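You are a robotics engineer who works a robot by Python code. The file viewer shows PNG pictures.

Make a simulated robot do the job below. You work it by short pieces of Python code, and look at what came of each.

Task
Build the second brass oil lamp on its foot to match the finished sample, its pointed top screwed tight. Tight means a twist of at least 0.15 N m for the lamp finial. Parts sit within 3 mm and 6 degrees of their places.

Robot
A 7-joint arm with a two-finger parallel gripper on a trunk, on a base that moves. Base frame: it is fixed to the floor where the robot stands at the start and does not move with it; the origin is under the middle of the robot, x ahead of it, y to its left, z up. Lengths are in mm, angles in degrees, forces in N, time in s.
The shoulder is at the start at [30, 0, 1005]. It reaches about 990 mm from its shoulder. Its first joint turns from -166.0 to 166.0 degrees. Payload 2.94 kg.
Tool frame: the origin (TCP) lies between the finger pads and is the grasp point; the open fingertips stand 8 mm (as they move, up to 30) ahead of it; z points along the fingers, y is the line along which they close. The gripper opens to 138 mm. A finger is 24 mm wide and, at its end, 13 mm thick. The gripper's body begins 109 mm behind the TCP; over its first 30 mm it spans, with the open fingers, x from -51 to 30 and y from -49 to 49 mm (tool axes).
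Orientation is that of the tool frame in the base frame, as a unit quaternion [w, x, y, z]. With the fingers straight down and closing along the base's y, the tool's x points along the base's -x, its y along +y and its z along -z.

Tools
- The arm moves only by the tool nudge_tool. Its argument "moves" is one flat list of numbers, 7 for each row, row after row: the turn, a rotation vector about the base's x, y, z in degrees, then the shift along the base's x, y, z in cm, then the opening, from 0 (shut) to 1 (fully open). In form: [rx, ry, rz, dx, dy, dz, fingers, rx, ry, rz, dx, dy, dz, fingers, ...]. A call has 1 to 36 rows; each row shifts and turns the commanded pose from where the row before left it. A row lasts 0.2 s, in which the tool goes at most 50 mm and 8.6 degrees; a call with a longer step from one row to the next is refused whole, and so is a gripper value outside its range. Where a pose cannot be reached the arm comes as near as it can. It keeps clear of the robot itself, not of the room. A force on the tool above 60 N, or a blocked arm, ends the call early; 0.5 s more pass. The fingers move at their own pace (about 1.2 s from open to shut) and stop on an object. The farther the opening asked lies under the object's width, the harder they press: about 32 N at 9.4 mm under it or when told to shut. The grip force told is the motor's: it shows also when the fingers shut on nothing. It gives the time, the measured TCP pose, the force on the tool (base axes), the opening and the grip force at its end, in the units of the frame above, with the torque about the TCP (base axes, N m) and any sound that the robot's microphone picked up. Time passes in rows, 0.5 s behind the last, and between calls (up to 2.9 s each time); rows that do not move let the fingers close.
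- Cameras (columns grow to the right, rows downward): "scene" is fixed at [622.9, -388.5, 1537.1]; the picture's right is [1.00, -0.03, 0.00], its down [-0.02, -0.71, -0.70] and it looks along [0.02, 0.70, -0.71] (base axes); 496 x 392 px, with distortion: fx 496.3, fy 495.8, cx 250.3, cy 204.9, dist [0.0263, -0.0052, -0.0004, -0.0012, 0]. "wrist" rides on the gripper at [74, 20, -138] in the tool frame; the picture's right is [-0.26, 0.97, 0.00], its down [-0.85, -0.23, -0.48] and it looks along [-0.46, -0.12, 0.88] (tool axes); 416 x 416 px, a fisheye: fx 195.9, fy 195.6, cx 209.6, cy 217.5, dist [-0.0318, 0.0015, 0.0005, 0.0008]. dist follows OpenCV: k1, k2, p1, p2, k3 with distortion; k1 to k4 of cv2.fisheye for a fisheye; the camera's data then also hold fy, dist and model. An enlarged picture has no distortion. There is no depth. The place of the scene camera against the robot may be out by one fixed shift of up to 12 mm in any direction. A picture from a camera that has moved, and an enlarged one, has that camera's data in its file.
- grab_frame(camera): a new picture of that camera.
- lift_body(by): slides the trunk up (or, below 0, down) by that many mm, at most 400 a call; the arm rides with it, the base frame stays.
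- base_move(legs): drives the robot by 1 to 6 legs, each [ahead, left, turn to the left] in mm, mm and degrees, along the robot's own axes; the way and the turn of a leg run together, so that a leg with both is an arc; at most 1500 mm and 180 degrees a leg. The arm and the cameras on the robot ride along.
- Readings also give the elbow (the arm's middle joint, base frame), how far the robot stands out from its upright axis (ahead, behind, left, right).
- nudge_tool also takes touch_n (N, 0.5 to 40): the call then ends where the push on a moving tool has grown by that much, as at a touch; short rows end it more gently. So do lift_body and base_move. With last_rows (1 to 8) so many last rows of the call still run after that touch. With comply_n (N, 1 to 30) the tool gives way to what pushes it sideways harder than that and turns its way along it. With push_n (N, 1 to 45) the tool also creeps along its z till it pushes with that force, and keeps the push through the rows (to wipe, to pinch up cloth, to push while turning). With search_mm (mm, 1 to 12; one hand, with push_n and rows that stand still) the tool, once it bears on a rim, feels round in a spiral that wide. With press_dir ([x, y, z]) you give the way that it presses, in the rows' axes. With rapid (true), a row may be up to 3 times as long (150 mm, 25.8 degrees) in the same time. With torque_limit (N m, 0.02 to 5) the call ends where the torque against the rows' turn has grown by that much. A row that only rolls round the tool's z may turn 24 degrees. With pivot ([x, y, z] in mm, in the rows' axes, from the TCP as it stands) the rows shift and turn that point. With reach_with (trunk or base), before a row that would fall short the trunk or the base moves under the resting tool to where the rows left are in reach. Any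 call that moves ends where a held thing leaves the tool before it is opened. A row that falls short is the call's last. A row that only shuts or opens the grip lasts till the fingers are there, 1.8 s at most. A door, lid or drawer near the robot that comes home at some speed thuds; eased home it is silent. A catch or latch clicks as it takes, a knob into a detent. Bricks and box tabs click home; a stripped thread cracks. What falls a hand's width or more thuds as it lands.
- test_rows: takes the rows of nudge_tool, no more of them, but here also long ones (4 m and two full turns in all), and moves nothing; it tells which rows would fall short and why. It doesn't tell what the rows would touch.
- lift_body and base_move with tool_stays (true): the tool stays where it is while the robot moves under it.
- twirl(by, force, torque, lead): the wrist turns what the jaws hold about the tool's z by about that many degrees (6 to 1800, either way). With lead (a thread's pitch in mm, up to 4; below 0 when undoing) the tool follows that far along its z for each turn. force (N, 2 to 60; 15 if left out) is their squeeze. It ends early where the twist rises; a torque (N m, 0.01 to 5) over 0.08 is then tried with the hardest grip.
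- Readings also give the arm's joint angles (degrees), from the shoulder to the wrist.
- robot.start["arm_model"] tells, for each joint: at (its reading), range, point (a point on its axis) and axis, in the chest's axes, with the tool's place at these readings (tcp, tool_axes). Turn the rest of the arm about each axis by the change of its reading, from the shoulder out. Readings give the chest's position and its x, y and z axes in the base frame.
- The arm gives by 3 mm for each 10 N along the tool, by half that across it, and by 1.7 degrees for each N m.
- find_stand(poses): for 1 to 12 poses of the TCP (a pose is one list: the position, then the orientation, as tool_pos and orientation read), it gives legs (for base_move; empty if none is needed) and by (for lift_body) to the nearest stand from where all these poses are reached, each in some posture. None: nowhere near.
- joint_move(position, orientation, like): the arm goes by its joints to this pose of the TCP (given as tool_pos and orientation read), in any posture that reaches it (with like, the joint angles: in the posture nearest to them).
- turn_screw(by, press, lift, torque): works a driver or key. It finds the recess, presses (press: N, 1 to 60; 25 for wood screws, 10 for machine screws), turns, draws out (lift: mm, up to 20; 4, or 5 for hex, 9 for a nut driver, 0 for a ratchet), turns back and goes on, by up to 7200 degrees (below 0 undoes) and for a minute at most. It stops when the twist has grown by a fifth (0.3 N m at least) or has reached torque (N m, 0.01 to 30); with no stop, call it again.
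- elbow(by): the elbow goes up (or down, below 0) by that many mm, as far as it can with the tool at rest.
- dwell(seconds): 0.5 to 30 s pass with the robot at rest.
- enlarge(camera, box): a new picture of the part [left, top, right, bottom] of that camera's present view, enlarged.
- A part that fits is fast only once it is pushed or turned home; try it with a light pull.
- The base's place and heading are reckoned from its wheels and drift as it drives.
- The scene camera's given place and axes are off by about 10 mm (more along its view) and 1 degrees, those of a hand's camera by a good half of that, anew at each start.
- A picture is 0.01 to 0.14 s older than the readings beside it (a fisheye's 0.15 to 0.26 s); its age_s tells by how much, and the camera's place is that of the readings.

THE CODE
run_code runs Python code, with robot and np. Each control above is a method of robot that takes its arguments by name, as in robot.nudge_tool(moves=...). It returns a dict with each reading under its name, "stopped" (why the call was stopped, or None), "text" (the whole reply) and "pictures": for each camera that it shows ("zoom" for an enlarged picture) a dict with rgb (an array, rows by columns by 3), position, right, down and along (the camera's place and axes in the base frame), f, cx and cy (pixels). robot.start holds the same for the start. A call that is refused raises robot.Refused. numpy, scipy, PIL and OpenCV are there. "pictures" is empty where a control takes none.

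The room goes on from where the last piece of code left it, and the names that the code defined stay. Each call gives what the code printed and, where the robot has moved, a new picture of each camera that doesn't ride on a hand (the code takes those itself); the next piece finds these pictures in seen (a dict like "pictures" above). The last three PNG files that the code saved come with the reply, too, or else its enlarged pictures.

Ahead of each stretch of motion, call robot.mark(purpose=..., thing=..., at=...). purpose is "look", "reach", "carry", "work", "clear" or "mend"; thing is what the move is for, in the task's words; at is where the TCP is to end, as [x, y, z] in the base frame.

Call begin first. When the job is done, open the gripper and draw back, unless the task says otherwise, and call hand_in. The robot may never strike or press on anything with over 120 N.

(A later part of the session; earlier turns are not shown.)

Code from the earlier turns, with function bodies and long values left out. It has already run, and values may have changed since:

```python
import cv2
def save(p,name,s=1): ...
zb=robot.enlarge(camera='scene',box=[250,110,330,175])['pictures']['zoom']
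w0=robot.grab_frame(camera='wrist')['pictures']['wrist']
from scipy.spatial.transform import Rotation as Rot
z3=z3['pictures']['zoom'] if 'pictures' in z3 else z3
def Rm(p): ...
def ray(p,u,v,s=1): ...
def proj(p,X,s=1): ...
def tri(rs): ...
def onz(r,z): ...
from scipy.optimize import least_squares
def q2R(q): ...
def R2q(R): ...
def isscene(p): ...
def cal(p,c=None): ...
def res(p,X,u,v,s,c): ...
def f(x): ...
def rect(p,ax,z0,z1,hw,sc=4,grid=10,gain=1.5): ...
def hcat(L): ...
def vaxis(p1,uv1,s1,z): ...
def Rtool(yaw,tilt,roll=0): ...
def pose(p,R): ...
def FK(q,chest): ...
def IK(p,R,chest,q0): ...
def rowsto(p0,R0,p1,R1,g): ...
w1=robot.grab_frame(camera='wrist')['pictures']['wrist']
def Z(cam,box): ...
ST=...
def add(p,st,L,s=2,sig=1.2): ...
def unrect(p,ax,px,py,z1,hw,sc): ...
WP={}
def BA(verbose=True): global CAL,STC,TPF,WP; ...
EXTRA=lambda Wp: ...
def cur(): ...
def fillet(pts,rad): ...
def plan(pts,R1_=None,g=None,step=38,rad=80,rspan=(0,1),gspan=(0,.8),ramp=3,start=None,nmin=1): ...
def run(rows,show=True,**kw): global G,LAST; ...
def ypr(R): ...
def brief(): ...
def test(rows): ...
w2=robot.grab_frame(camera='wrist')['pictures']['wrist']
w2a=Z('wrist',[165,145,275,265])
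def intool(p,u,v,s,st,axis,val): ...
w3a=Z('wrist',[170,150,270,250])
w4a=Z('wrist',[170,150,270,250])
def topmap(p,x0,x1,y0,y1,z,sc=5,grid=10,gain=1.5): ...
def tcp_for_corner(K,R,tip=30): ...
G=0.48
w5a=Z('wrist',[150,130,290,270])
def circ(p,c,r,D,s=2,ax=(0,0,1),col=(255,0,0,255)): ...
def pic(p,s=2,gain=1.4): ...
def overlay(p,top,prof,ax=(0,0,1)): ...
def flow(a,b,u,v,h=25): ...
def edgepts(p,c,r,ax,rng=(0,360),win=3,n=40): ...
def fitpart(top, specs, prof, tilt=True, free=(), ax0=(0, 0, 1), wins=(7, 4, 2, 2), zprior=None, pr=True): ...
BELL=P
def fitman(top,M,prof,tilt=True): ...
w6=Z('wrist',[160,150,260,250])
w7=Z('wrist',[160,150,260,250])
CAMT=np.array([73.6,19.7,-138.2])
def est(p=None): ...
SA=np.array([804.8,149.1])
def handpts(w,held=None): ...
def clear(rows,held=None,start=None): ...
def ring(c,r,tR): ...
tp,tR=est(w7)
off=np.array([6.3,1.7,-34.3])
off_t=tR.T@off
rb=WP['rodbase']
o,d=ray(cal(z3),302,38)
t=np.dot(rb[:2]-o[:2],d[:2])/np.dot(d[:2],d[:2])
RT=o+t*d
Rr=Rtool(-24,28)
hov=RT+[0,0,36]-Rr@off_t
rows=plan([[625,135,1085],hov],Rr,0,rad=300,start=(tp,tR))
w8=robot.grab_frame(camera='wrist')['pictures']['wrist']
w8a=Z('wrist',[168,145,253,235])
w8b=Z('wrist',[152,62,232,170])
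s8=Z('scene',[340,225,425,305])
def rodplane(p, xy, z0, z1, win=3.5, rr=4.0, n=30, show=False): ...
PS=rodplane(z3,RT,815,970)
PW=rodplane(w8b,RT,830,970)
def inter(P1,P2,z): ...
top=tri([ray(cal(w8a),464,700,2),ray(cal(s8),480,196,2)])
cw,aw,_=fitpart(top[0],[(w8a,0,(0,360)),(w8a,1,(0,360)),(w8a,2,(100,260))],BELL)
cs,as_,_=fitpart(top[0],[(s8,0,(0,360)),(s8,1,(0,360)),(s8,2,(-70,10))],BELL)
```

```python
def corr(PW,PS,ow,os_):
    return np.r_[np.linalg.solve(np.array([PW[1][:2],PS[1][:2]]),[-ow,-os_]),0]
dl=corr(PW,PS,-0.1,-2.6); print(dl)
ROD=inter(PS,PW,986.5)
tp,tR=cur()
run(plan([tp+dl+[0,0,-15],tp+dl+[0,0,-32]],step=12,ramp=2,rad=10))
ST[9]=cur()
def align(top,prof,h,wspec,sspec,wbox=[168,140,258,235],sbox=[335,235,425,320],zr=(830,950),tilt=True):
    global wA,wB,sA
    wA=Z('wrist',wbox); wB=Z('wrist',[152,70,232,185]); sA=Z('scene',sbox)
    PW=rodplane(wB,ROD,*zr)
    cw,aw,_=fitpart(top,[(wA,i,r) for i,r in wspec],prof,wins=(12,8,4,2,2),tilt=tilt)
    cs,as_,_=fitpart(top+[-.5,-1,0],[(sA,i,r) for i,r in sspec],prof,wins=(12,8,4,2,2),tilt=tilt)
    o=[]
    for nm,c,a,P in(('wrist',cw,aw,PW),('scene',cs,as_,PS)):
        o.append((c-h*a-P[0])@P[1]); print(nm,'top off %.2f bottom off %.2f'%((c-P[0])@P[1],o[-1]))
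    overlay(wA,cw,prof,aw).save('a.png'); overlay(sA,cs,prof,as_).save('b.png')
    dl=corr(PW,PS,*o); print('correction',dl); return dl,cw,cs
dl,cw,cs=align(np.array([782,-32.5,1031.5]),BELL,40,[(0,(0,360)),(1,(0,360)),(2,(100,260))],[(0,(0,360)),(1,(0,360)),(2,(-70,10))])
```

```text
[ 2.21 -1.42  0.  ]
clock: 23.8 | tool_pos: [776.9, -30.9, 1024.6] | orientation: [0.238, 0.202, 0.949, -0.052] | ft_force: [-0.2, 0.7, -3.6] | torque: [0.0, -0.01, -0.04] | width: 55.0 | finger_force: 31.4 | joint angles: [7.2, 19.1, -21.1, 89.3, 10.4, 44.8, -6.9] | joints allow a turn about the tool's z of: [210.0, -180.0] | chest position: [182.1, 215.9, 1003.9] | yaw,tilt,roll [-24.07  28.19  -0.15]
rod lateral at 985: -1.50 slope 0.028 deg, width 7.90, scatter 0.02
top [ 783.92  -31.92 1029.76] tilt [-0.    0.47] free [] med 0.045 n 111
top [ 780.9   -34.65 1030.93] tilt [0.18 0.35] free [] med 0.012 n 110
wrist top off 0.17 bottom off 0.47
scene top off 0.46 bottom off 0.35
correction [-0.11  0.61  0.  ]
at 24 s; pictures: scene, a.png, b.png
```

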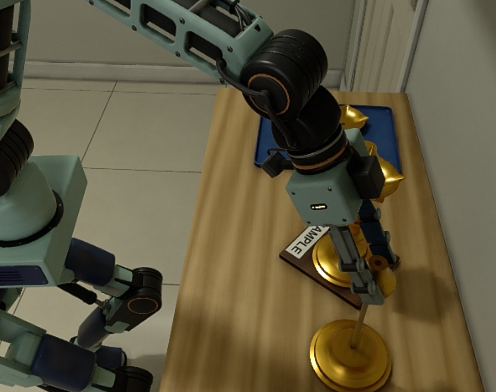

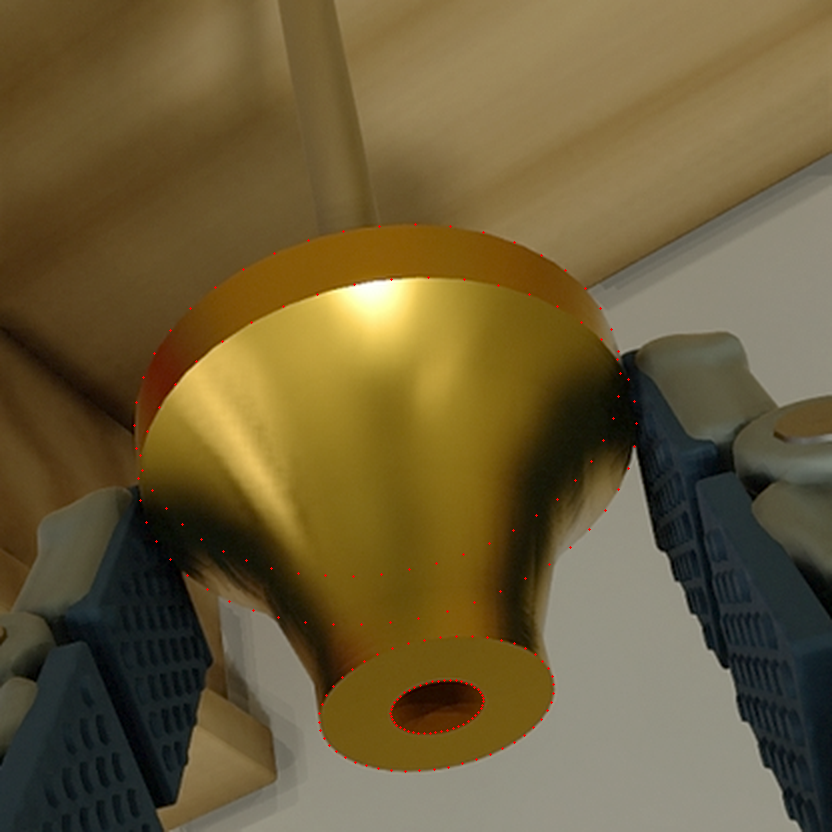

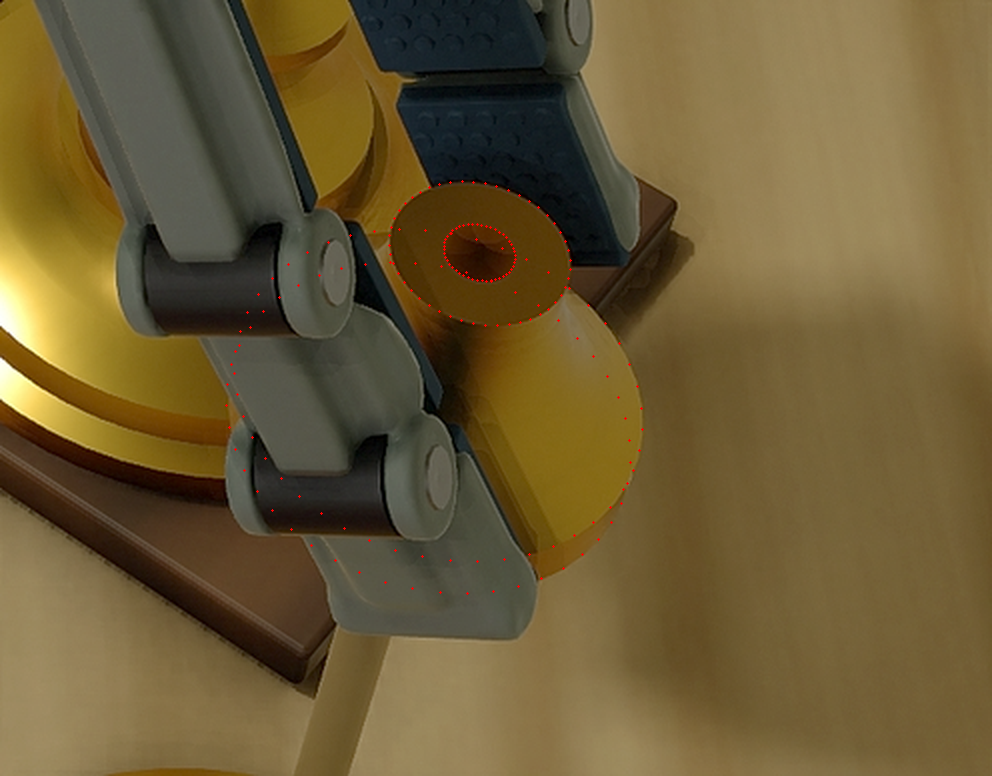

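```python
def down(mm,n,g=None): return [[0,0,0,0,0,-mm/10/n,G if g is None else g]]*n
rows=[[0,0,0,dl[0]/10,dl[1]/10,-.1,0]]+down(6,3)+down(38,8)
r=run(rows,touch_n=4)
if 'touch' not in r['text'] and not r['stopped']:
    tp,_=cur()
    r=run(plan([tp+[0,0,851-tp[2]]],step=20,ramp=2))
    sA=Z('scene',[305,255,415,385]); wA=Z('wrist',[150,130,290,270]); save(sA,'a.png',2); save(wA,'b.png',2)
```

```text
clock: 26.6 | tool_pos: [777.0, -30.0, 978.1] | orientation: [0.238, 0.202, 0.949, -0.052] | ft_force: [-0.5, -1.6, -3.5] | torque: [0.02, 0.02, -0.01] | width: 55.0 | finger_force: 31.5 | joint angles: [7.8, 20.8, -20.1, 94.5, 11.8, 38.0, -8.2] | joints allow a turn about the tool's z of: [210.0, -210.0] | chest position: [182.2, 215.7, 1003.9] | yaw,tilt,roll [-24.07  28.19  -0.15]
clock: 28.7 | tool_pos: [777.5, -30.2, 851.6] | orientation: [0.238, 0.202, 0.949, -0.052] | ft_force: [-0.2, -2.2, -2.7] | torque: [0.05, 0.0, -0.03] | width: 55.0 | finger_force: 31.0 | joint angles: [12.9, 30.0, -13.6, 103.0, 17.9, 20.2, -14.1] | joints allow a turn about the tool's z of: [220.0, -220.0] | chest position: [182.0, 215.8, 1003.9] | yaw,tilt,roll [-24.07  28.19  -0.15]
at 29 s; pictures: scene, a.png, b.png
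```

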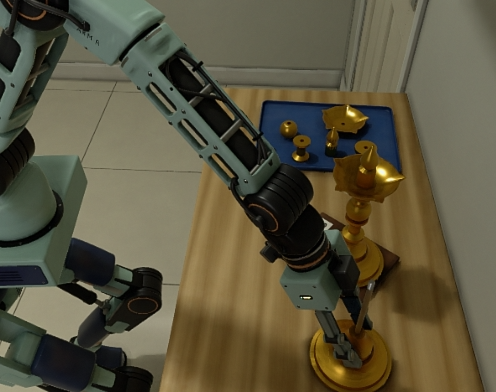

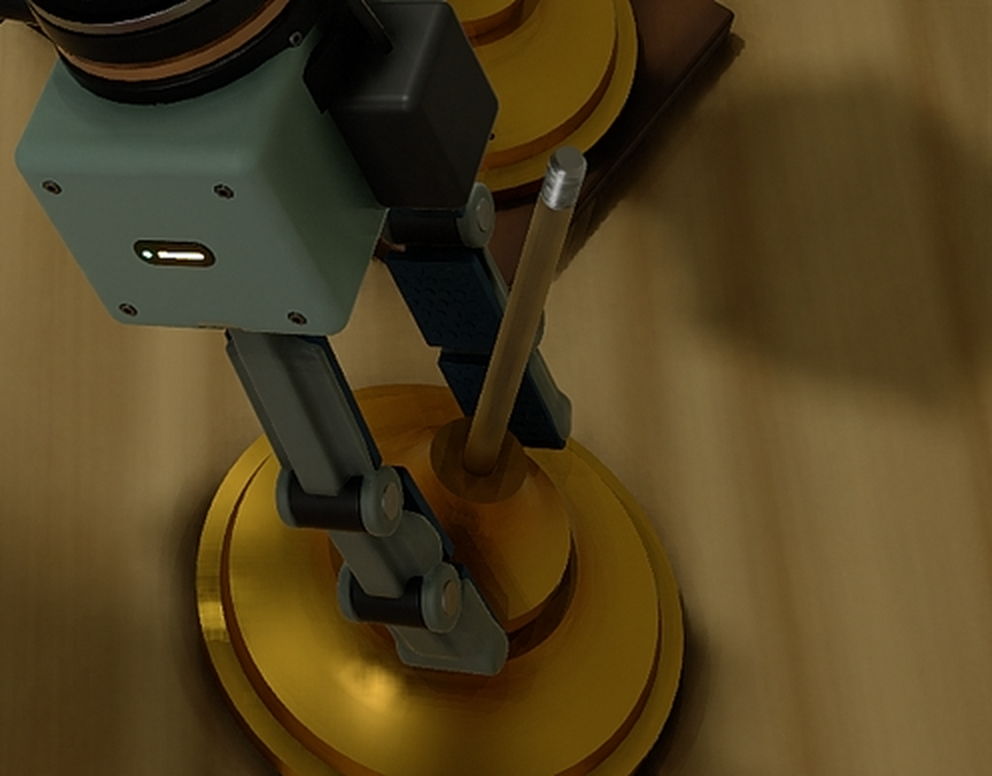

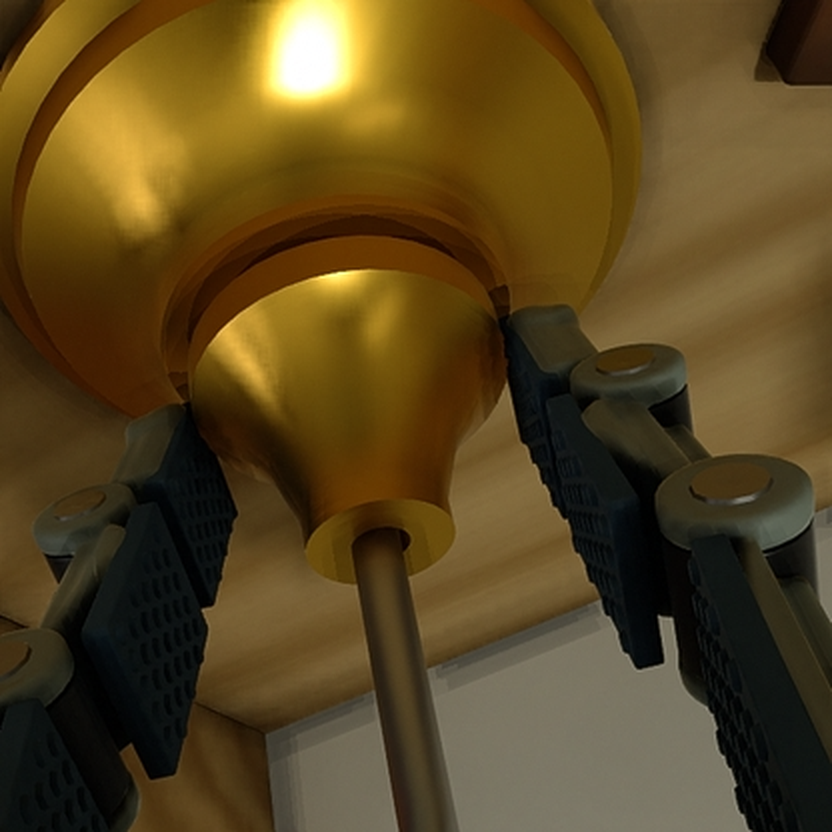

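```python
r=run([[0,0,0,0,-.03,-.3,0]]+down(10,5),touch_n=5)
ST[10]=cur()
sA=Z('scene',[305,285,405,385]); wA=Z('wrist',[150,130,290,270]); save(sA,'a.png',2); save(wA,'b.png',2)
```

```text
clock: 30.2 | tool_pos: [776.3, -31.1, 846.5] | orientation: [0.238, 0.202, 0.949, -0.051] | ft_force: [0.5, 0.1, -1.6] | torque: [0.05, -0.03, 0.01] | width: 55.0 | finger_force: 31.4 | joint angles: [13.4, 30.4, -13.0, 103.2, 18.2, 19.5, -14.6] | joints allow a turn about the tool's z of: [220.0, -220.0] | chest position: [181.9, 215.9, 1003.8] | stopped in row 5: the force on the tool changed by as much as was asked; the commanded pose now lies on the row's line, as far along as the tool got | yaw,tilt,roll [-24.04  28.17  -0.04]
at 30 s; pictures: scene, a.png, b.png
```

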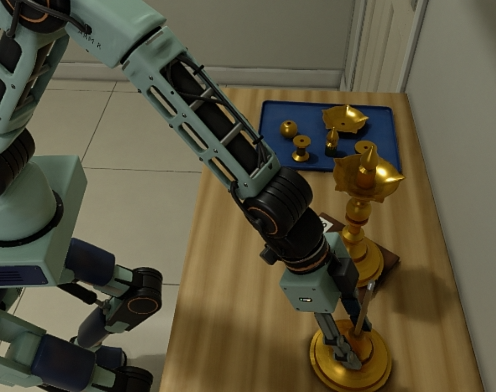

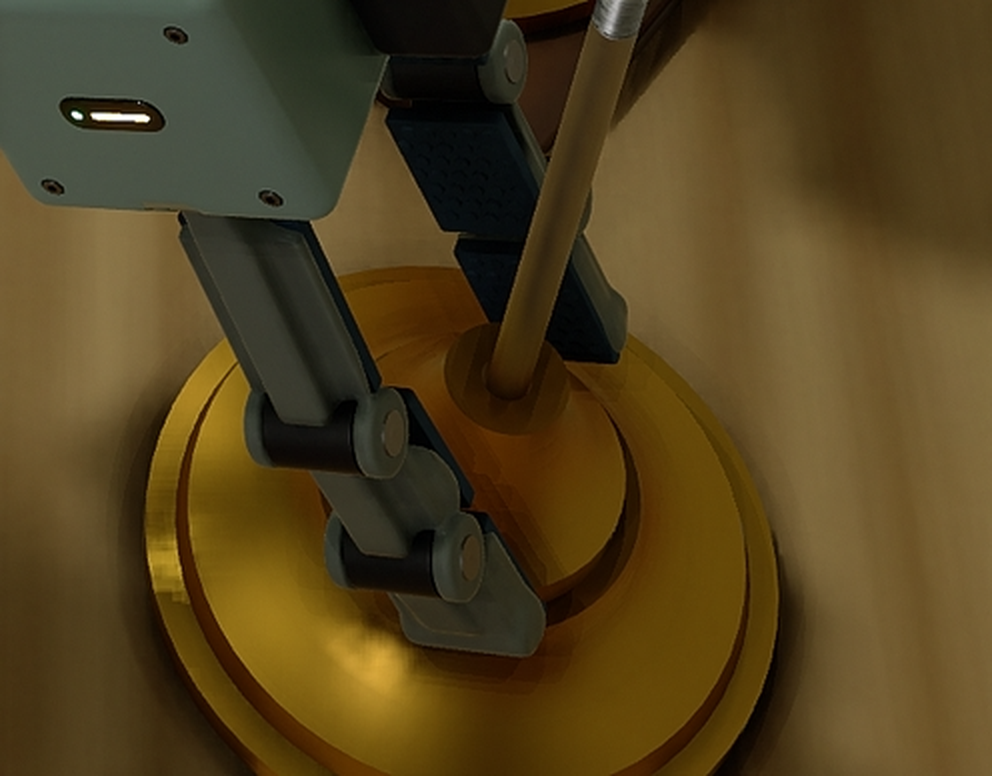

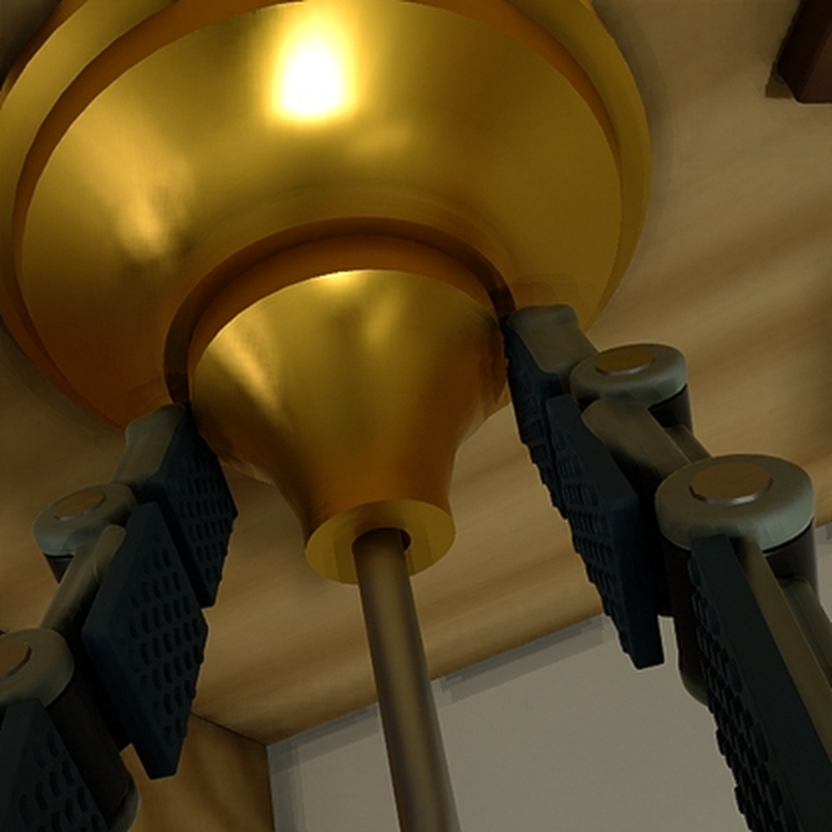

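```python
tp,tR=est(wA)
back=tp-95*Rr[:,2]
robot.mark(purpose='clear',thing='bell-shaped stem piece',at=[float(v) for v in back])
rows=[[0,0,0,0,0,0,.5]]; G=.5
rows+=plan([back],Rr,.5,step=30,ramp=2,start=(tp,tR))
run(rows)
Rs=Rtool(20,20)
gs=WP['spool']+[0,0,-3]-19*Rs[:,2]
robot.mark(purpose='reach',thing='spool-shaped stem piece',at=[float(v) for v in gs])
rows=plan([[610,60,965],[650,400,960],gs-60*Rs[:,2],gs],Rs,.42,rad=[160,150,40],rspan=(.1,.85),start=(back,Rr),step=42)
test(rows); clear(rows,start=(back,Rr))
run(rows); print(gs)
wA=Z('wrist',[160,140,270,260]); sA=Z('scene',[255,105,335,175]); save(sA,'a.png',2); save(wA,'b.png',2)
```

```text
clock: 32.4 | tool_pos: [736.6, -12.6, 930.6] | orientation: [0.238, 0.202, 0.949, -0.051] | ft_force: [-0.3, -0.1, 0.6] | torque: [0.0, 0.02, 0.02] | width: 69.6 | finger_force: 0.1 | joint angles: [7.7, 17.4, -18.8, 107.9, 12.0, 27.7, -9.3] | joints allow a turn about the tool's z of: [220.0, -220.0] | chest position: [181.9, 216.0, 1003.9] | yaw,tilt,roll [-24.04  28.17  -0.04]
18 every row is in reach
clearance to sample 54.8 lowest 811.3
clock: 36.4 | tool_pos: [740.4, 441.4, 843.6] | orientation: [0.169, -0.172, 0.97, 0.029] | ft_force: [0.2, 0.5, -0.6] | torque: [-0.02, 0.0, 0.0] | width: 58.5 | finger_force: 0.0 | joint angles: [-20.0, 28.0, 4.6, 103.7, -7.2, 28.8, 9.4] | joints allow a turn about the tool's z of: [220.0, -220.0] | chest position: [181.8, 216.0, 1003.9] | yaw,tilt,roll [20.09 19.75 -0.11]
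[740.47 443.63 843.91]
at 36 s; pictures: scene, a.png, b.png
```

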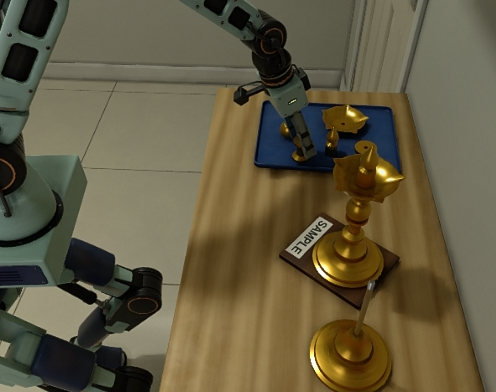

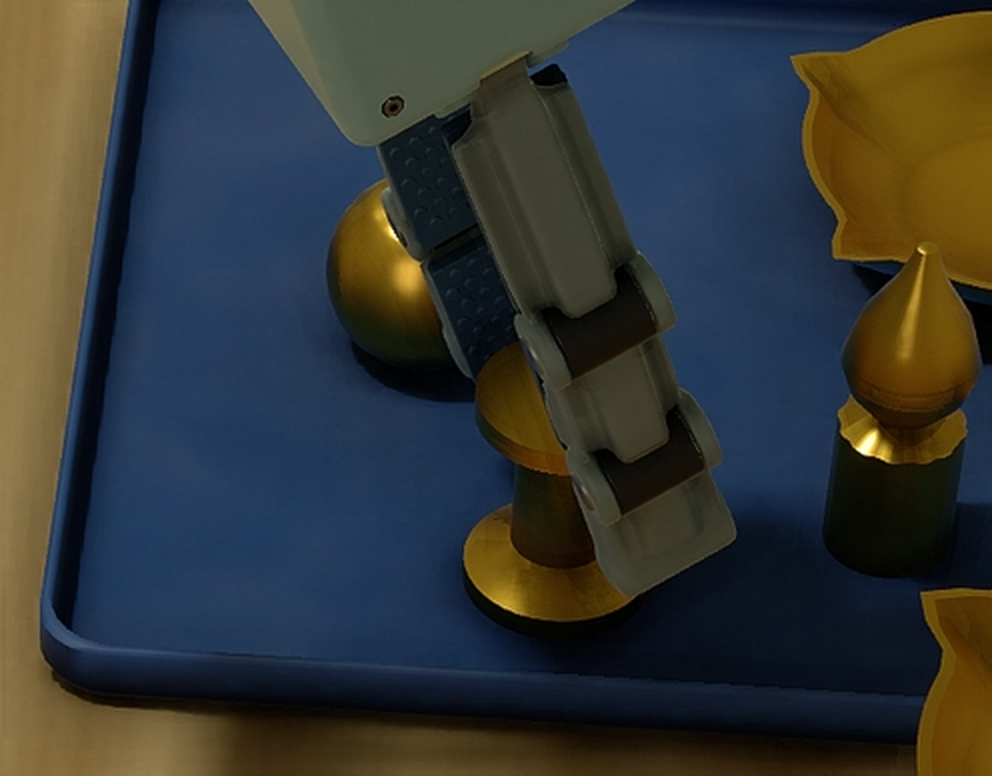

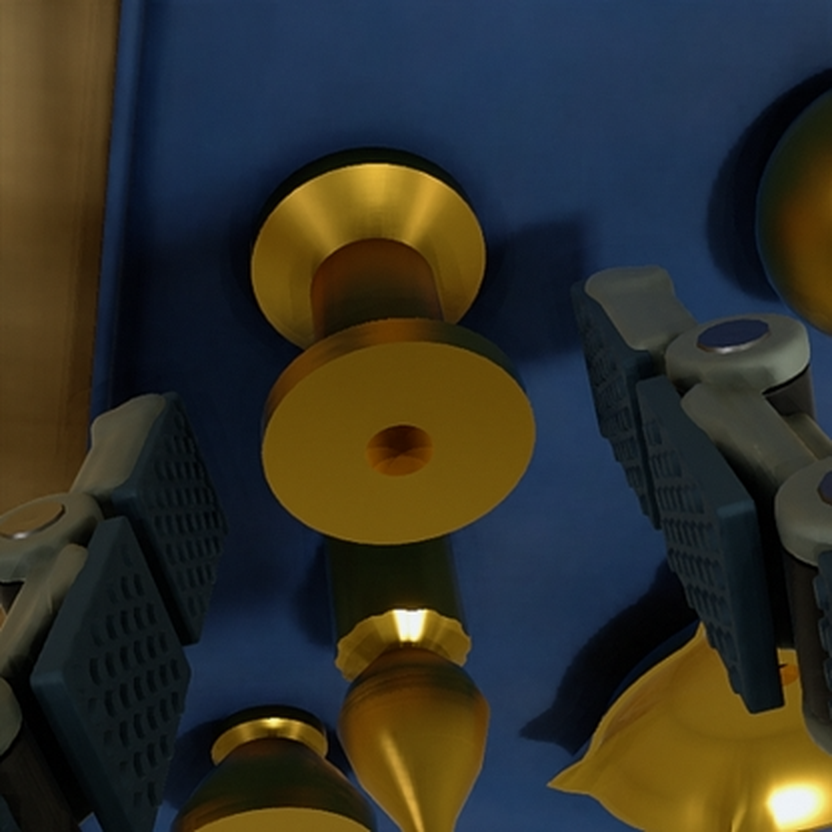

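```python
RCAM=Rot.from_matrix([ST[st][1].T@Rm(p) for st,p in ((0,w0),(1,w1),(2,w2),(3,w3a),(4,w4a),(5,w5a),(7,w7),(8,w8a))]).mean().as_matrix()
CAMT=np.mean([ST[st][1].T@(p['position']-ST[st][0]) for st,p in ((0,w0),(1,w1),(2,w2),(3,w3a),(4,w4a),(5,w5a),(6,w6),(7,w7),(8,w8a))],axis=0); print(CAMT)
def campose(p): tR=Rm(p)@RCAM.T; return np.array(p['position'])-tR@CAMT,tR
def totool(p,X): tp,tR=campose(p); return tR.T@(np.array(X)-tp)
c,a,_=fitpart(np.array([780.82,-31.46,1063.66]),[(w8a,0,(0,360)),(w8a,1,(0,360)),(w8a,2,(100,260))],BELL); print('bell rim centre in tool',totool(w8a,c-35*a))
SPOOL=[[0,4.75],[0,19],[-43.5,19],[-6,19],[-48,19]]
c,a,P=fitpart(WP['spool'],[(zb,0,(0,360)),(zb,1,(0,360)),(zb,2,(150,390)),(w2a,0,(0,360)),(w2a,1,(0,360)),(w2a,2,(90,270))],SPOOL,free=[(0,1),(1,1),(2,0),(2,1)],tilt=False)
SPOOL=P
c,a,P=fitpart(WP['spool'],[(wA,0,(0,360)),(wA,1,(0,360)),(wA,2,(90,290))],SPOOL,wins=(12,8,4,2,2))
print(totool(wA,c-3*a),campose(wA)[0]); overlay(wA,c,SPOOL,a).save('a.png')
```

```text
[  72.93   19.3  -138.12]
top [ 780.82  -31.46 1063.65] tilt [-0.04  0.48] free [] med 0.012 n 111
bell rim centre in tool [ 8.66  0.87 28.24]
top [746.23 445.48 829.62] tilt [-0.  0.] free [  4.71  19.11 -43.09  19.19] med 0.107 n 233
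top [744.03 445.07 828.12] tilt [-0.22  0.02] free [] med 0.066 n 120
[ 1.22  1.47 18.41] [739.77 441.99 842.86]
at 36 s; pictures: a.png
```

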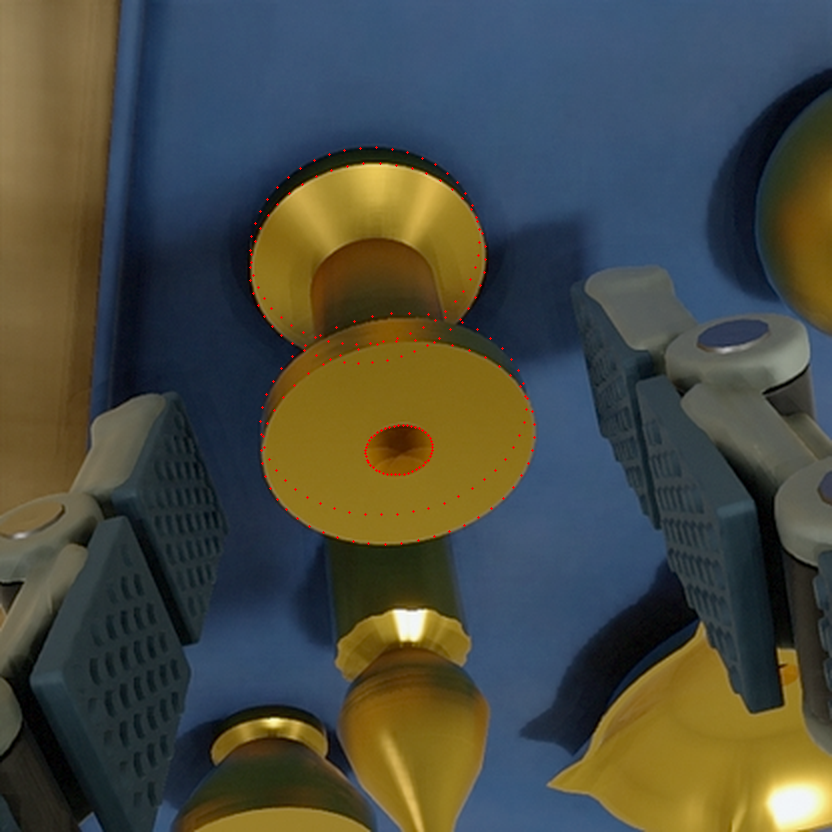

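```python
run([[0,0,0,0,0,0,0.]])
wA=Z('wrist',[160,140,270,260])
c,a,P=fitpart(c,[(wA,0,(0,360)),(wA,1,(0,360)),(wA,2,(90,290))],SPOOL,wins=(8,4,2,2))
top_t=totool(wA,c); ax_t=campose(wA)[1].T@a; print(top_t,ax_t)
overlay(wA,c,SPOOL,a).save('a.png')
```

```text
clock: 37.1 | tool_pos: [740.4, 441.4, 843.5] | orientation: [0.17, -0.172, 0.97, 0.031] | ft_force: [-0.9, 0.5, 0.3] | mean force: [0.22, 0.21, 0.24] | torque: [-0.01, 0.0, 0.04] | width: 36.5 | finger_force: 31.5 | joint angles: [-19.8, 28.0, 4.8, 103.8, -7.0, 28.5, 9.2] | joints allow a turn about the tool's z of: [220.0, -220.0] | chest position: [181.8, 216.1, 1003.9] | yaw,tilt,roll [20.13 19.9   0.1 ]
top [741.65 443.11 831.93] tilt [-5.06 -1.17] free [] med 0.058 n 83
[ 3.51  1.26 10.93] [-0.25  0.01 -0.97]
at 37 s; pictures: scene, a.png
```

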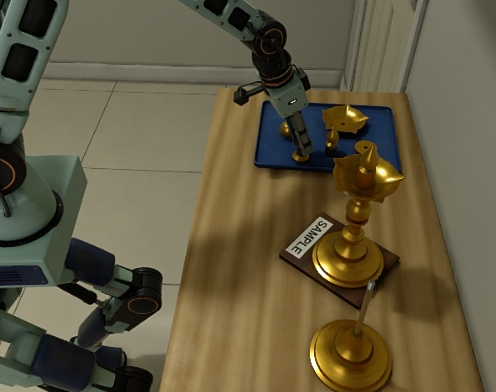

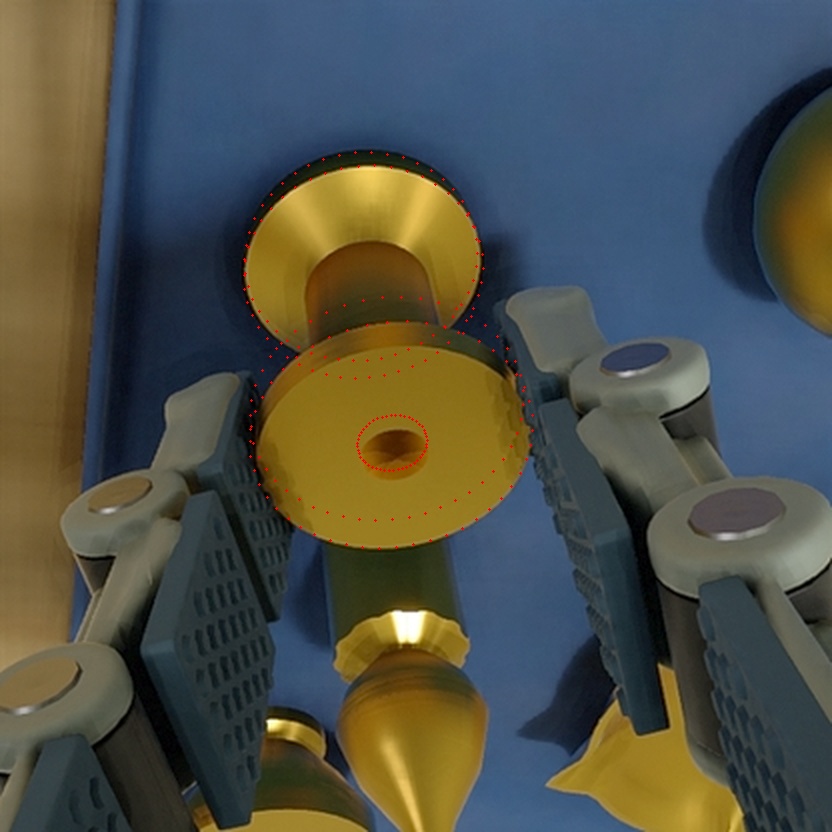

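```python
def score(c,ax,specs,prof):
    n=0
    for p,i,rng in specs:
        q=cal(p); cc=c+prof[i][0]*ax
        for u in edgepts(p,cc,prof[i][1],ax,rng,2):
            o,d=ray(q,*u); X=o+d*((cc-o)@ax)/(d@ax); n+=np.exp(-((np.linalg.norm(X-cc)-prof[i][1])/.2)**2)
    return n
def fitbest(top,specs,prof,tilt=True,span=3,ax0=(0,0,1),step=1.5):
    q=cal(specs[0][0]); best=None
    g=np.arange(-span,span+.1,step)
    for a in g:
        for b in g:
            try: c,ax,_=fitpart(np.array(top)+a*q['right']+b*q['down'],specs,prof,tilt=tilt,wins=(3,2,2),pr=False,ax0=ax0)
            except Exception as e: continue
            s=score(c,ax,specs,prof)
            if best is None or s>best[0]: best=(s,c,ax)
    print('score %.0f'%best[0],'top',best[1],'tilt',np.degrees(best[2][:2])); return best[1],best[2]
import time; t0=time.time()
SW=[(0,(0,360)),(1,(0,360)),(2,(90,290))]
c,a=fitbest([744.5,444.5,828.5],[(wA,i,r) for i,r in SW],SPOOL,span=1.5); print(time.time()-t0)
top_t=totool(wA,c); ax_t=campose(wA)[1].T@a; print(top_t,ax_t)
overlay(wA,c,SPOOL,a).save('a.png')
```

```text
score 101 top [746.18 444.18 829.31] tilt [-0.07  0.02]
1.588557243347168
[ 0.05  0.71 14.96] [-0.34  0.   -0.94]
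at 37 s; pictures: a.png
```

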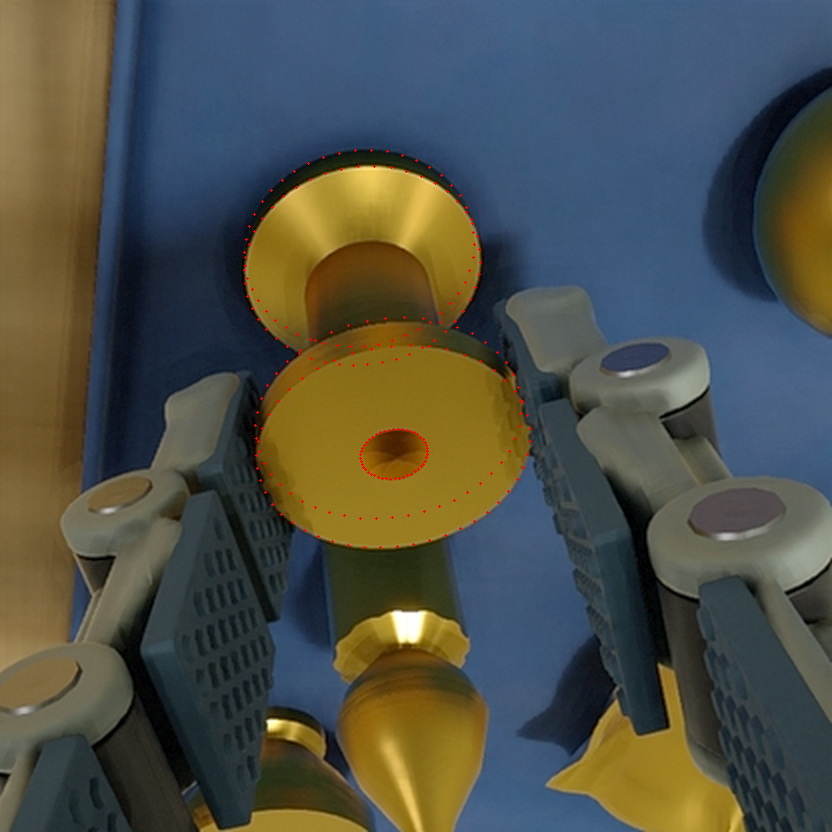

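```python
RODW=np.array([782.6,-32.0,987.])
def carry(top_t,ax_t,h,tilt,gap,rad,ctrl=[625,135,1100],lift=70,yaw=-24,thing='',pic_=None,do=True,step=40):
    tp,tR=est(pic_)
    Rr=Rtool(yaw,tilt)
    # make the part's axis vertical
    a=Rr@ax_t; v=np.cross(a,[0,0,1.]); Rr=Rot.from_rotvec(v).as_matrix()@Rr
    hov=RODW+[0,0,gap]-Rr@(top_t-h*ax_t)
    robot.mark(purpose='carry',thing=thing,at=[float(v) for v in hov])
    rows=plan([tp+[-5,0,lift],ctrl,hov+[0,0,22],hov],Rr,G,rad=[60,260,25],rspan=(.1,.9),start=(tp,tR),step=step)
    held=np.r_[ring(tR@top_t,rad,tR),ring(tR@(top_t-h*ax_t),rad,tR)]
    test(rows); clear(rows,held,start=(tp,tR)); print('hover',hov,ypr(Rr))
    if do: run(rows)
    return Rr,rows
def align(top_t,ax_t,prof,h,wspec,sspec,wbox=[165,135,260,250],sbox=[335,220,430,320],zr=(865,950),tilt=True):
    global wA,wB,sA,PW
    wA=Z('wrist',wbox); wB=Z('wrist',[152,70,232,185]); sA=Z('scene',sbox)
    PW=rodplane(wB,ROD,*zr)
    tp,tR=campose(wA); top=tp+tR@top_t
    cw,aw=fitbest(top,[(wA,i,r) for i,r in wspec],prof,tilt,span=1.5,ax0=tR@ax_t)
    cs,as_=fitbest(cw+[-2.5,-2,0.5],[(sA,i,r) for i,r in sspec],prof,tilt,span=3,ax0=aw)
    o=[]
    for nm,c,a,P in(('wrist',cw,aw,PW),('scene',cs,as_,PS)):
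        o.append((c-h*a-P[0])@P[1]); print(nm,'top off %.2f bottom off %.2f'%((c-P[0])@P[1],o[-1]))
    overlay(wA,cw,prof,aw).save('a.png'); overlay(sA,cs,prof,as_).save('b.png')
    dl=corr(PW,PS,*o); print('correction',dl,'top in tool',totool(wA,cw)); return dl,cw,cs
Rr,_=carry(top_t,ax_t,48,20,7,19,thing='spool-shaped stem piece onto the rod',pic_=wA)
dl,cw,cs=align(top_t,ax_t,SPOOL,48,SW,[(0,(0,360)),(1,(-80,130)),(2,(-100,10))])
```

```text
20 every row is in reach
clearance to sample 63.2 lowest 784.5
hover [ 777.71  -30.63 1056.09] [-24.    19.82   0.11]
clock: 41.6 | tool_pos: [775.9, -28.5, 1054.2] | orientation: [0.168, 0.206, 0.963, -0.035] | ft_force: [0.2, -0.2, -2.0] | torque: [0.0, 0.0, 0.0] | width: 36.2 | finger_force: 31.7 | joint angles: [12.0, 23.6, -16.8, 74.5, 8.4, 63.0, -4.6] | joints allow a turn about the tool's z of: [200.0, -180.0] | chest position: [181.9, 216.0, 1003.9] | yaw,tilt,roll [-24.13  19.77   0.1 ]
rod lateral at 985: 0.45 slope -0.075 deg, width 7.80, scatter 0.04
score 96 top [ 782.76  -30.94 1040.37] tilt [-0.06 -0.15]
score 52 top [ 780.47  -30.43 1040.21] tilt [0.26 0.22]
wrist top off -1.97 bottom off -2.17
scene top off -1.62 bottom off -1.87
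correction [ 0.71 -2.99  0.  ] top in tool [ 0.03  0.71 14.91]
at 42 s; pictures: scene, a.png, b.png
```

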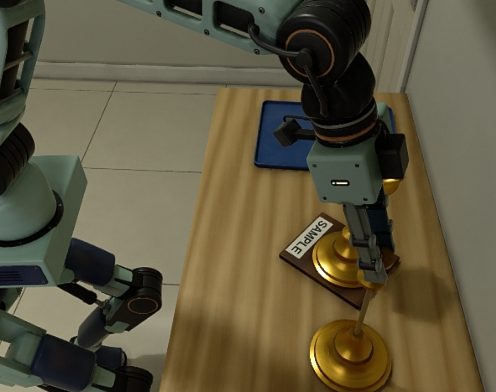

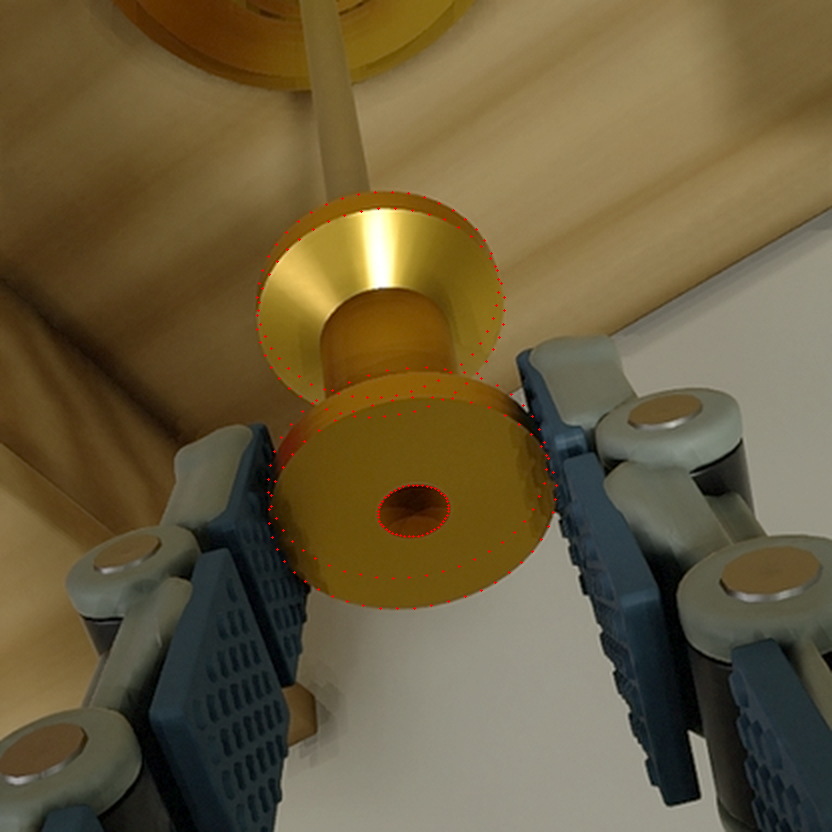

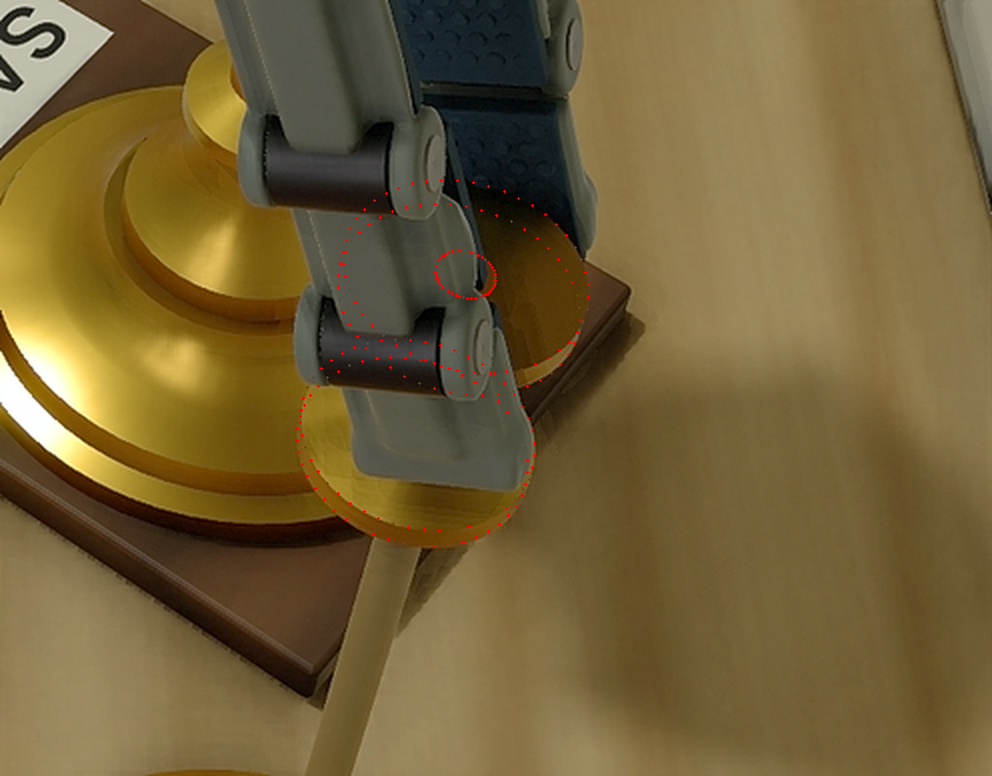

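```python
zr_=Z('scene',[290,270,420,392]); PS2=rodplane(zr_,RT,860,945); print((ROD-PS2[0])@PS2[1],(ROD-PS[0])@PS[1])
dl,cw,cs=align(top_t,ax_t,SPOOL,48,SW,[(0,(-60,60)),(1,(-80,100)),(2,(150,360))])
def thread(dl,depth,lateral_rows=2):
    rows=[[0,0,0,dl[0]/10/lateral_rows,dl[1]/10/lateral_rows,-.05,G]]*lateral_rows+down(9,4)+down(depth,int(np.ceil(depth/5)))
    r=run(rows,touch_n=4); return not r['stopped']
if np.linalg.norm(dl)<4 and abs((ROD-PS2[0])@PS2[1])<.4:
    ok=thread(dl,25)
    if ok:
        tp,_=cur(); seat=851.5+48+14
        run(plan([[tp[0],tp[1],seat+7]],step=20,ramp=2))
        run(down(12,6),touch_n=4)
    sA=Z('scene',[305,255,415,385]); wA=Z('wrist',[150,110,290,270]); save(sA,'a.png',2); save(wA,'b.png',2)
```

```text
rod lateral at 985: -0.04 slope -0.200 deg, width 8.00, scatter 0.05
0.06105178650690407 8.093304945709636e-15
rod lateral at 985: 0.44 slope -0.076 deg, width 7.80, scatter 0.04
score 97 top [ 782.76  -30.93 1040.38] tilt [-0.06 -0.14]
score 77 top [ 780.59  -30.24 1039.92] tilt [0.35 0.31]
wrist top off -1.97 bottom off -2.16
scene top off -1.59 bottom off -1.87
correction [ 0.72 -2.99  0.  ] top in tool [ 0.04  0.72 14.9 ]
clock: 44.3 | tool_pos: [776.2, -31.0, 1022.2] | orientation: [0.168, 0.206, 0.963, -0.035] | ft_force: [0.0, 0.2, -2.1] | torque: [0.0, 0.06, -0.02] | width: 36.2 | finger_force: 32.1 | joint angles: [12.2, 24.3, -16.5, 79.0, 8.8, 57.9, -5.2] | joints allow a turn about the tool's z of: [200.0, -180.0] | chest position: [182.0, 216.0, 1003.9] | yaw,tilt,roll [-24.13  19.77   0.1 ]
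clock: 46.2 | tool_pos: [777.4, -31.7, 918.5] | orientation: [0.168, 0.206, 0.963, -0.035] | ft_force: [-0.1, 0.5, -2.2] | torque: [0.0, 0.01, -0.03] | width: 36.2 | finger_force: 31.8 | joint angles: [11.6, 28.8, -16.9, 89.5, 12.4, 43.4, -8.4] | joints allow a turn about the tool's z of: [210.0, -210.0] | chest position: [182.0, 215.9, 1003.8] | yaw,tilt,roll [-24.13  19.77   0.1 ]
clock: 47.9 | tool_pos: [778.4, -32.3, 914.3] | orientation: [0.169, 0.206, 0.963, -0.036] | ft_force: [0.5, -0.3, -0.5] | torque: [0.02, 0.0, 0.0] | width: 36.2 | finger_force: 31.6 | joint angles: [11.7, 29.2, -16.7, 90.0, 12.5, 42.5, -8.5] | joints allow a turn about the tool's z of: [210.0, -210.0] | chest position: [181.9, 216.0, 1003.7] | stopped in row 6: the force on the tool changed by as much as was asked; the commanded pose now lies on the row's line, as far along as the tool got | yaw,tilt,roll [-24.15  19.9    0.02]
at 48 s; pictures: scene, a.png, b.png
```

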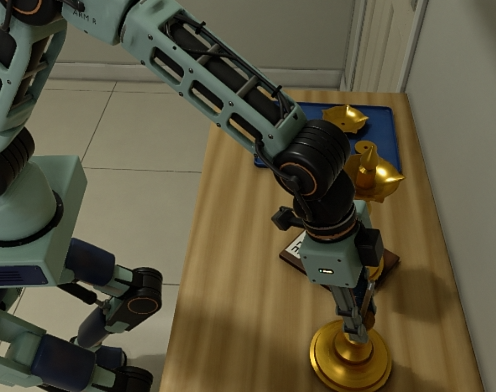

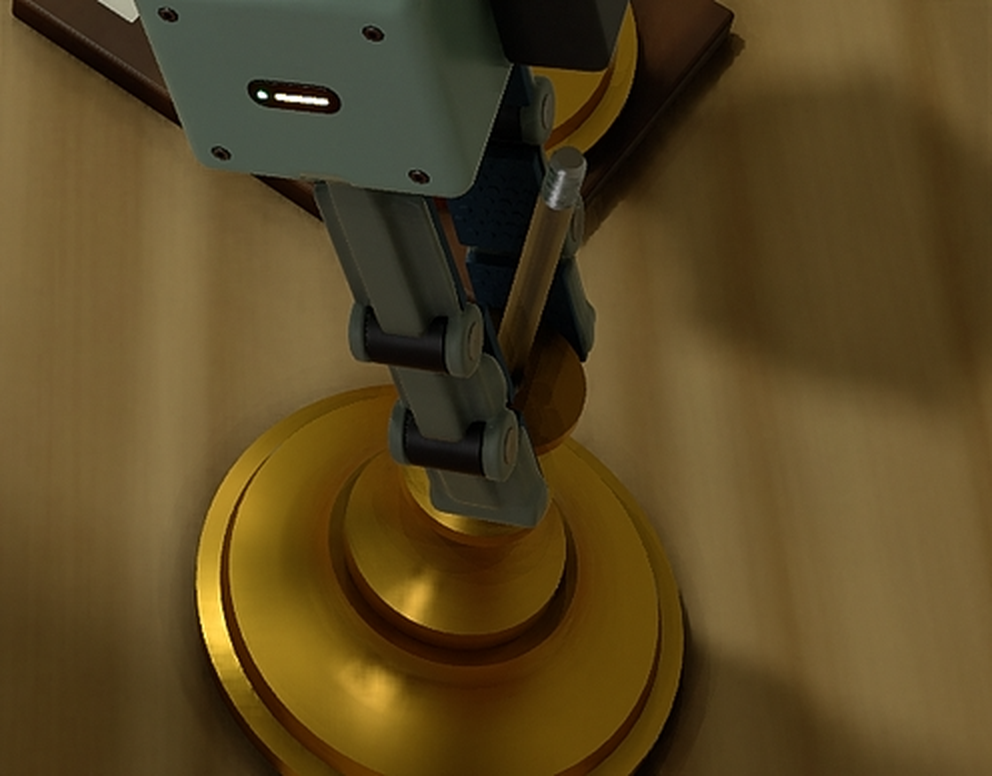

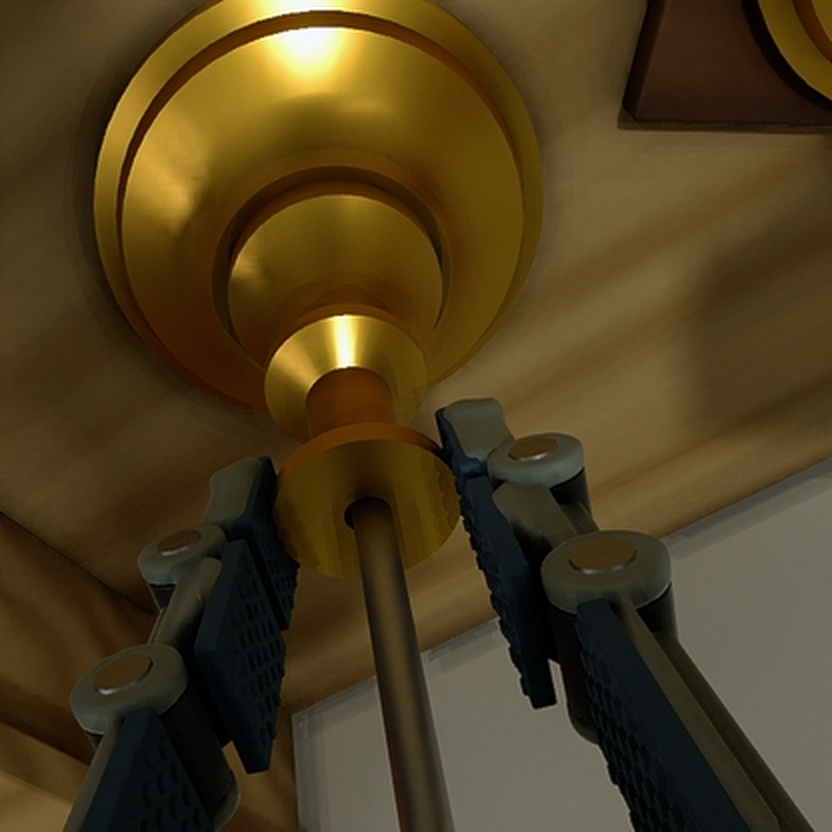

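```python
def release(thing,g,backmm,up,pic_=None,nopen=1):
    global G
    tp,tR=est(pic_); h=tR[:,1]; exr=np.array([h[1],-h[0],0]); exr/=np.linalg.norm(exr)
    back=tp-backmm*exr+[0,0,up]
    robot.mark(purpose='clear',thing=thing,at=[float(v) for v in back])
    rows=[[0,0,0,0,0,0,g]]*nopen; G=g
    rows+=plan([back],tR,g,step=30,ramp=1,start=(tp,tR))
    run(rows); return back,tR
back,tR=release('spool-shaped stem piece',.42,50,45,wA)
b2_=est(Z('wrist',[150,110,290,270]))[0]; back=(back+b2_)/2
Rs=Rtool(25,20)
gs=WP['ball']+[0,0,-17.5]-21*Rs[:,2]
robot.mark(purpose='reach',thing='ball-shaped stem piece',at=[float(v) for v in gs])
rows=plan([[620,70,975],[650,470,940],gs-60*Rs[:,2],gs],Rs,.44,rad=[160,150,40],rspan=(.1,.85),start=(back,tR),step=42)
test(rows); clear(rows,start=(back,tR))
run(rows); print(gs)
wA=Z('wrist',[160,140,270,260]); sA=Z('scene',[250,90,330,160]); save(sA,'a.png',2); save(wA,'b.png',2)
```

```text
clock: 49.7 | tool_pos: [734.1, -12.4, 959.6] | orientation: [0.17, 0.205, 0.963, -0.035] | ft_force: [0.0, -0.3, -0.1] | torque: [0.02, -0.01, -0.03] | width: 57.7 | finger_force: 0.0 | joint angles: [8.9, 18.9, -18.4, 97.5, 9.1, 44.7, -6.4] | joints allow a turn about the tool's z of: [210.0, -180.0] | chest position: [181.8, 216.1, 1003.7] | yaw,tilt,roll [-24.01  20.     0.13]
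19 every row is in reach
clearance to sample 55.7 lowest 785.8
clock: 54.0 | tool_pos: [717.1, 521.3, 817.6] | orientation: [0.17, -0.215, 0.961, 0.041] | ft_force: [-0.6, -0.3, -0.4] | torque: [-0.01, -0.02, -0.06] | width: 60.8 | finger_force: 0.0 | joint angles: [-26.6, 32.6, 7.0, 101.3, -13.1, 26.8, 17.5] | joints allow a turn about the tool's z of: [210.0, -230.0] | chest position: [181.8, 216.0, 1003.8] | yaw,tilt,roll [25.28 20.14  0.33]
[718.16 521.78 818.48]
at 54 s; pictures: scene, a.png, b.png
```

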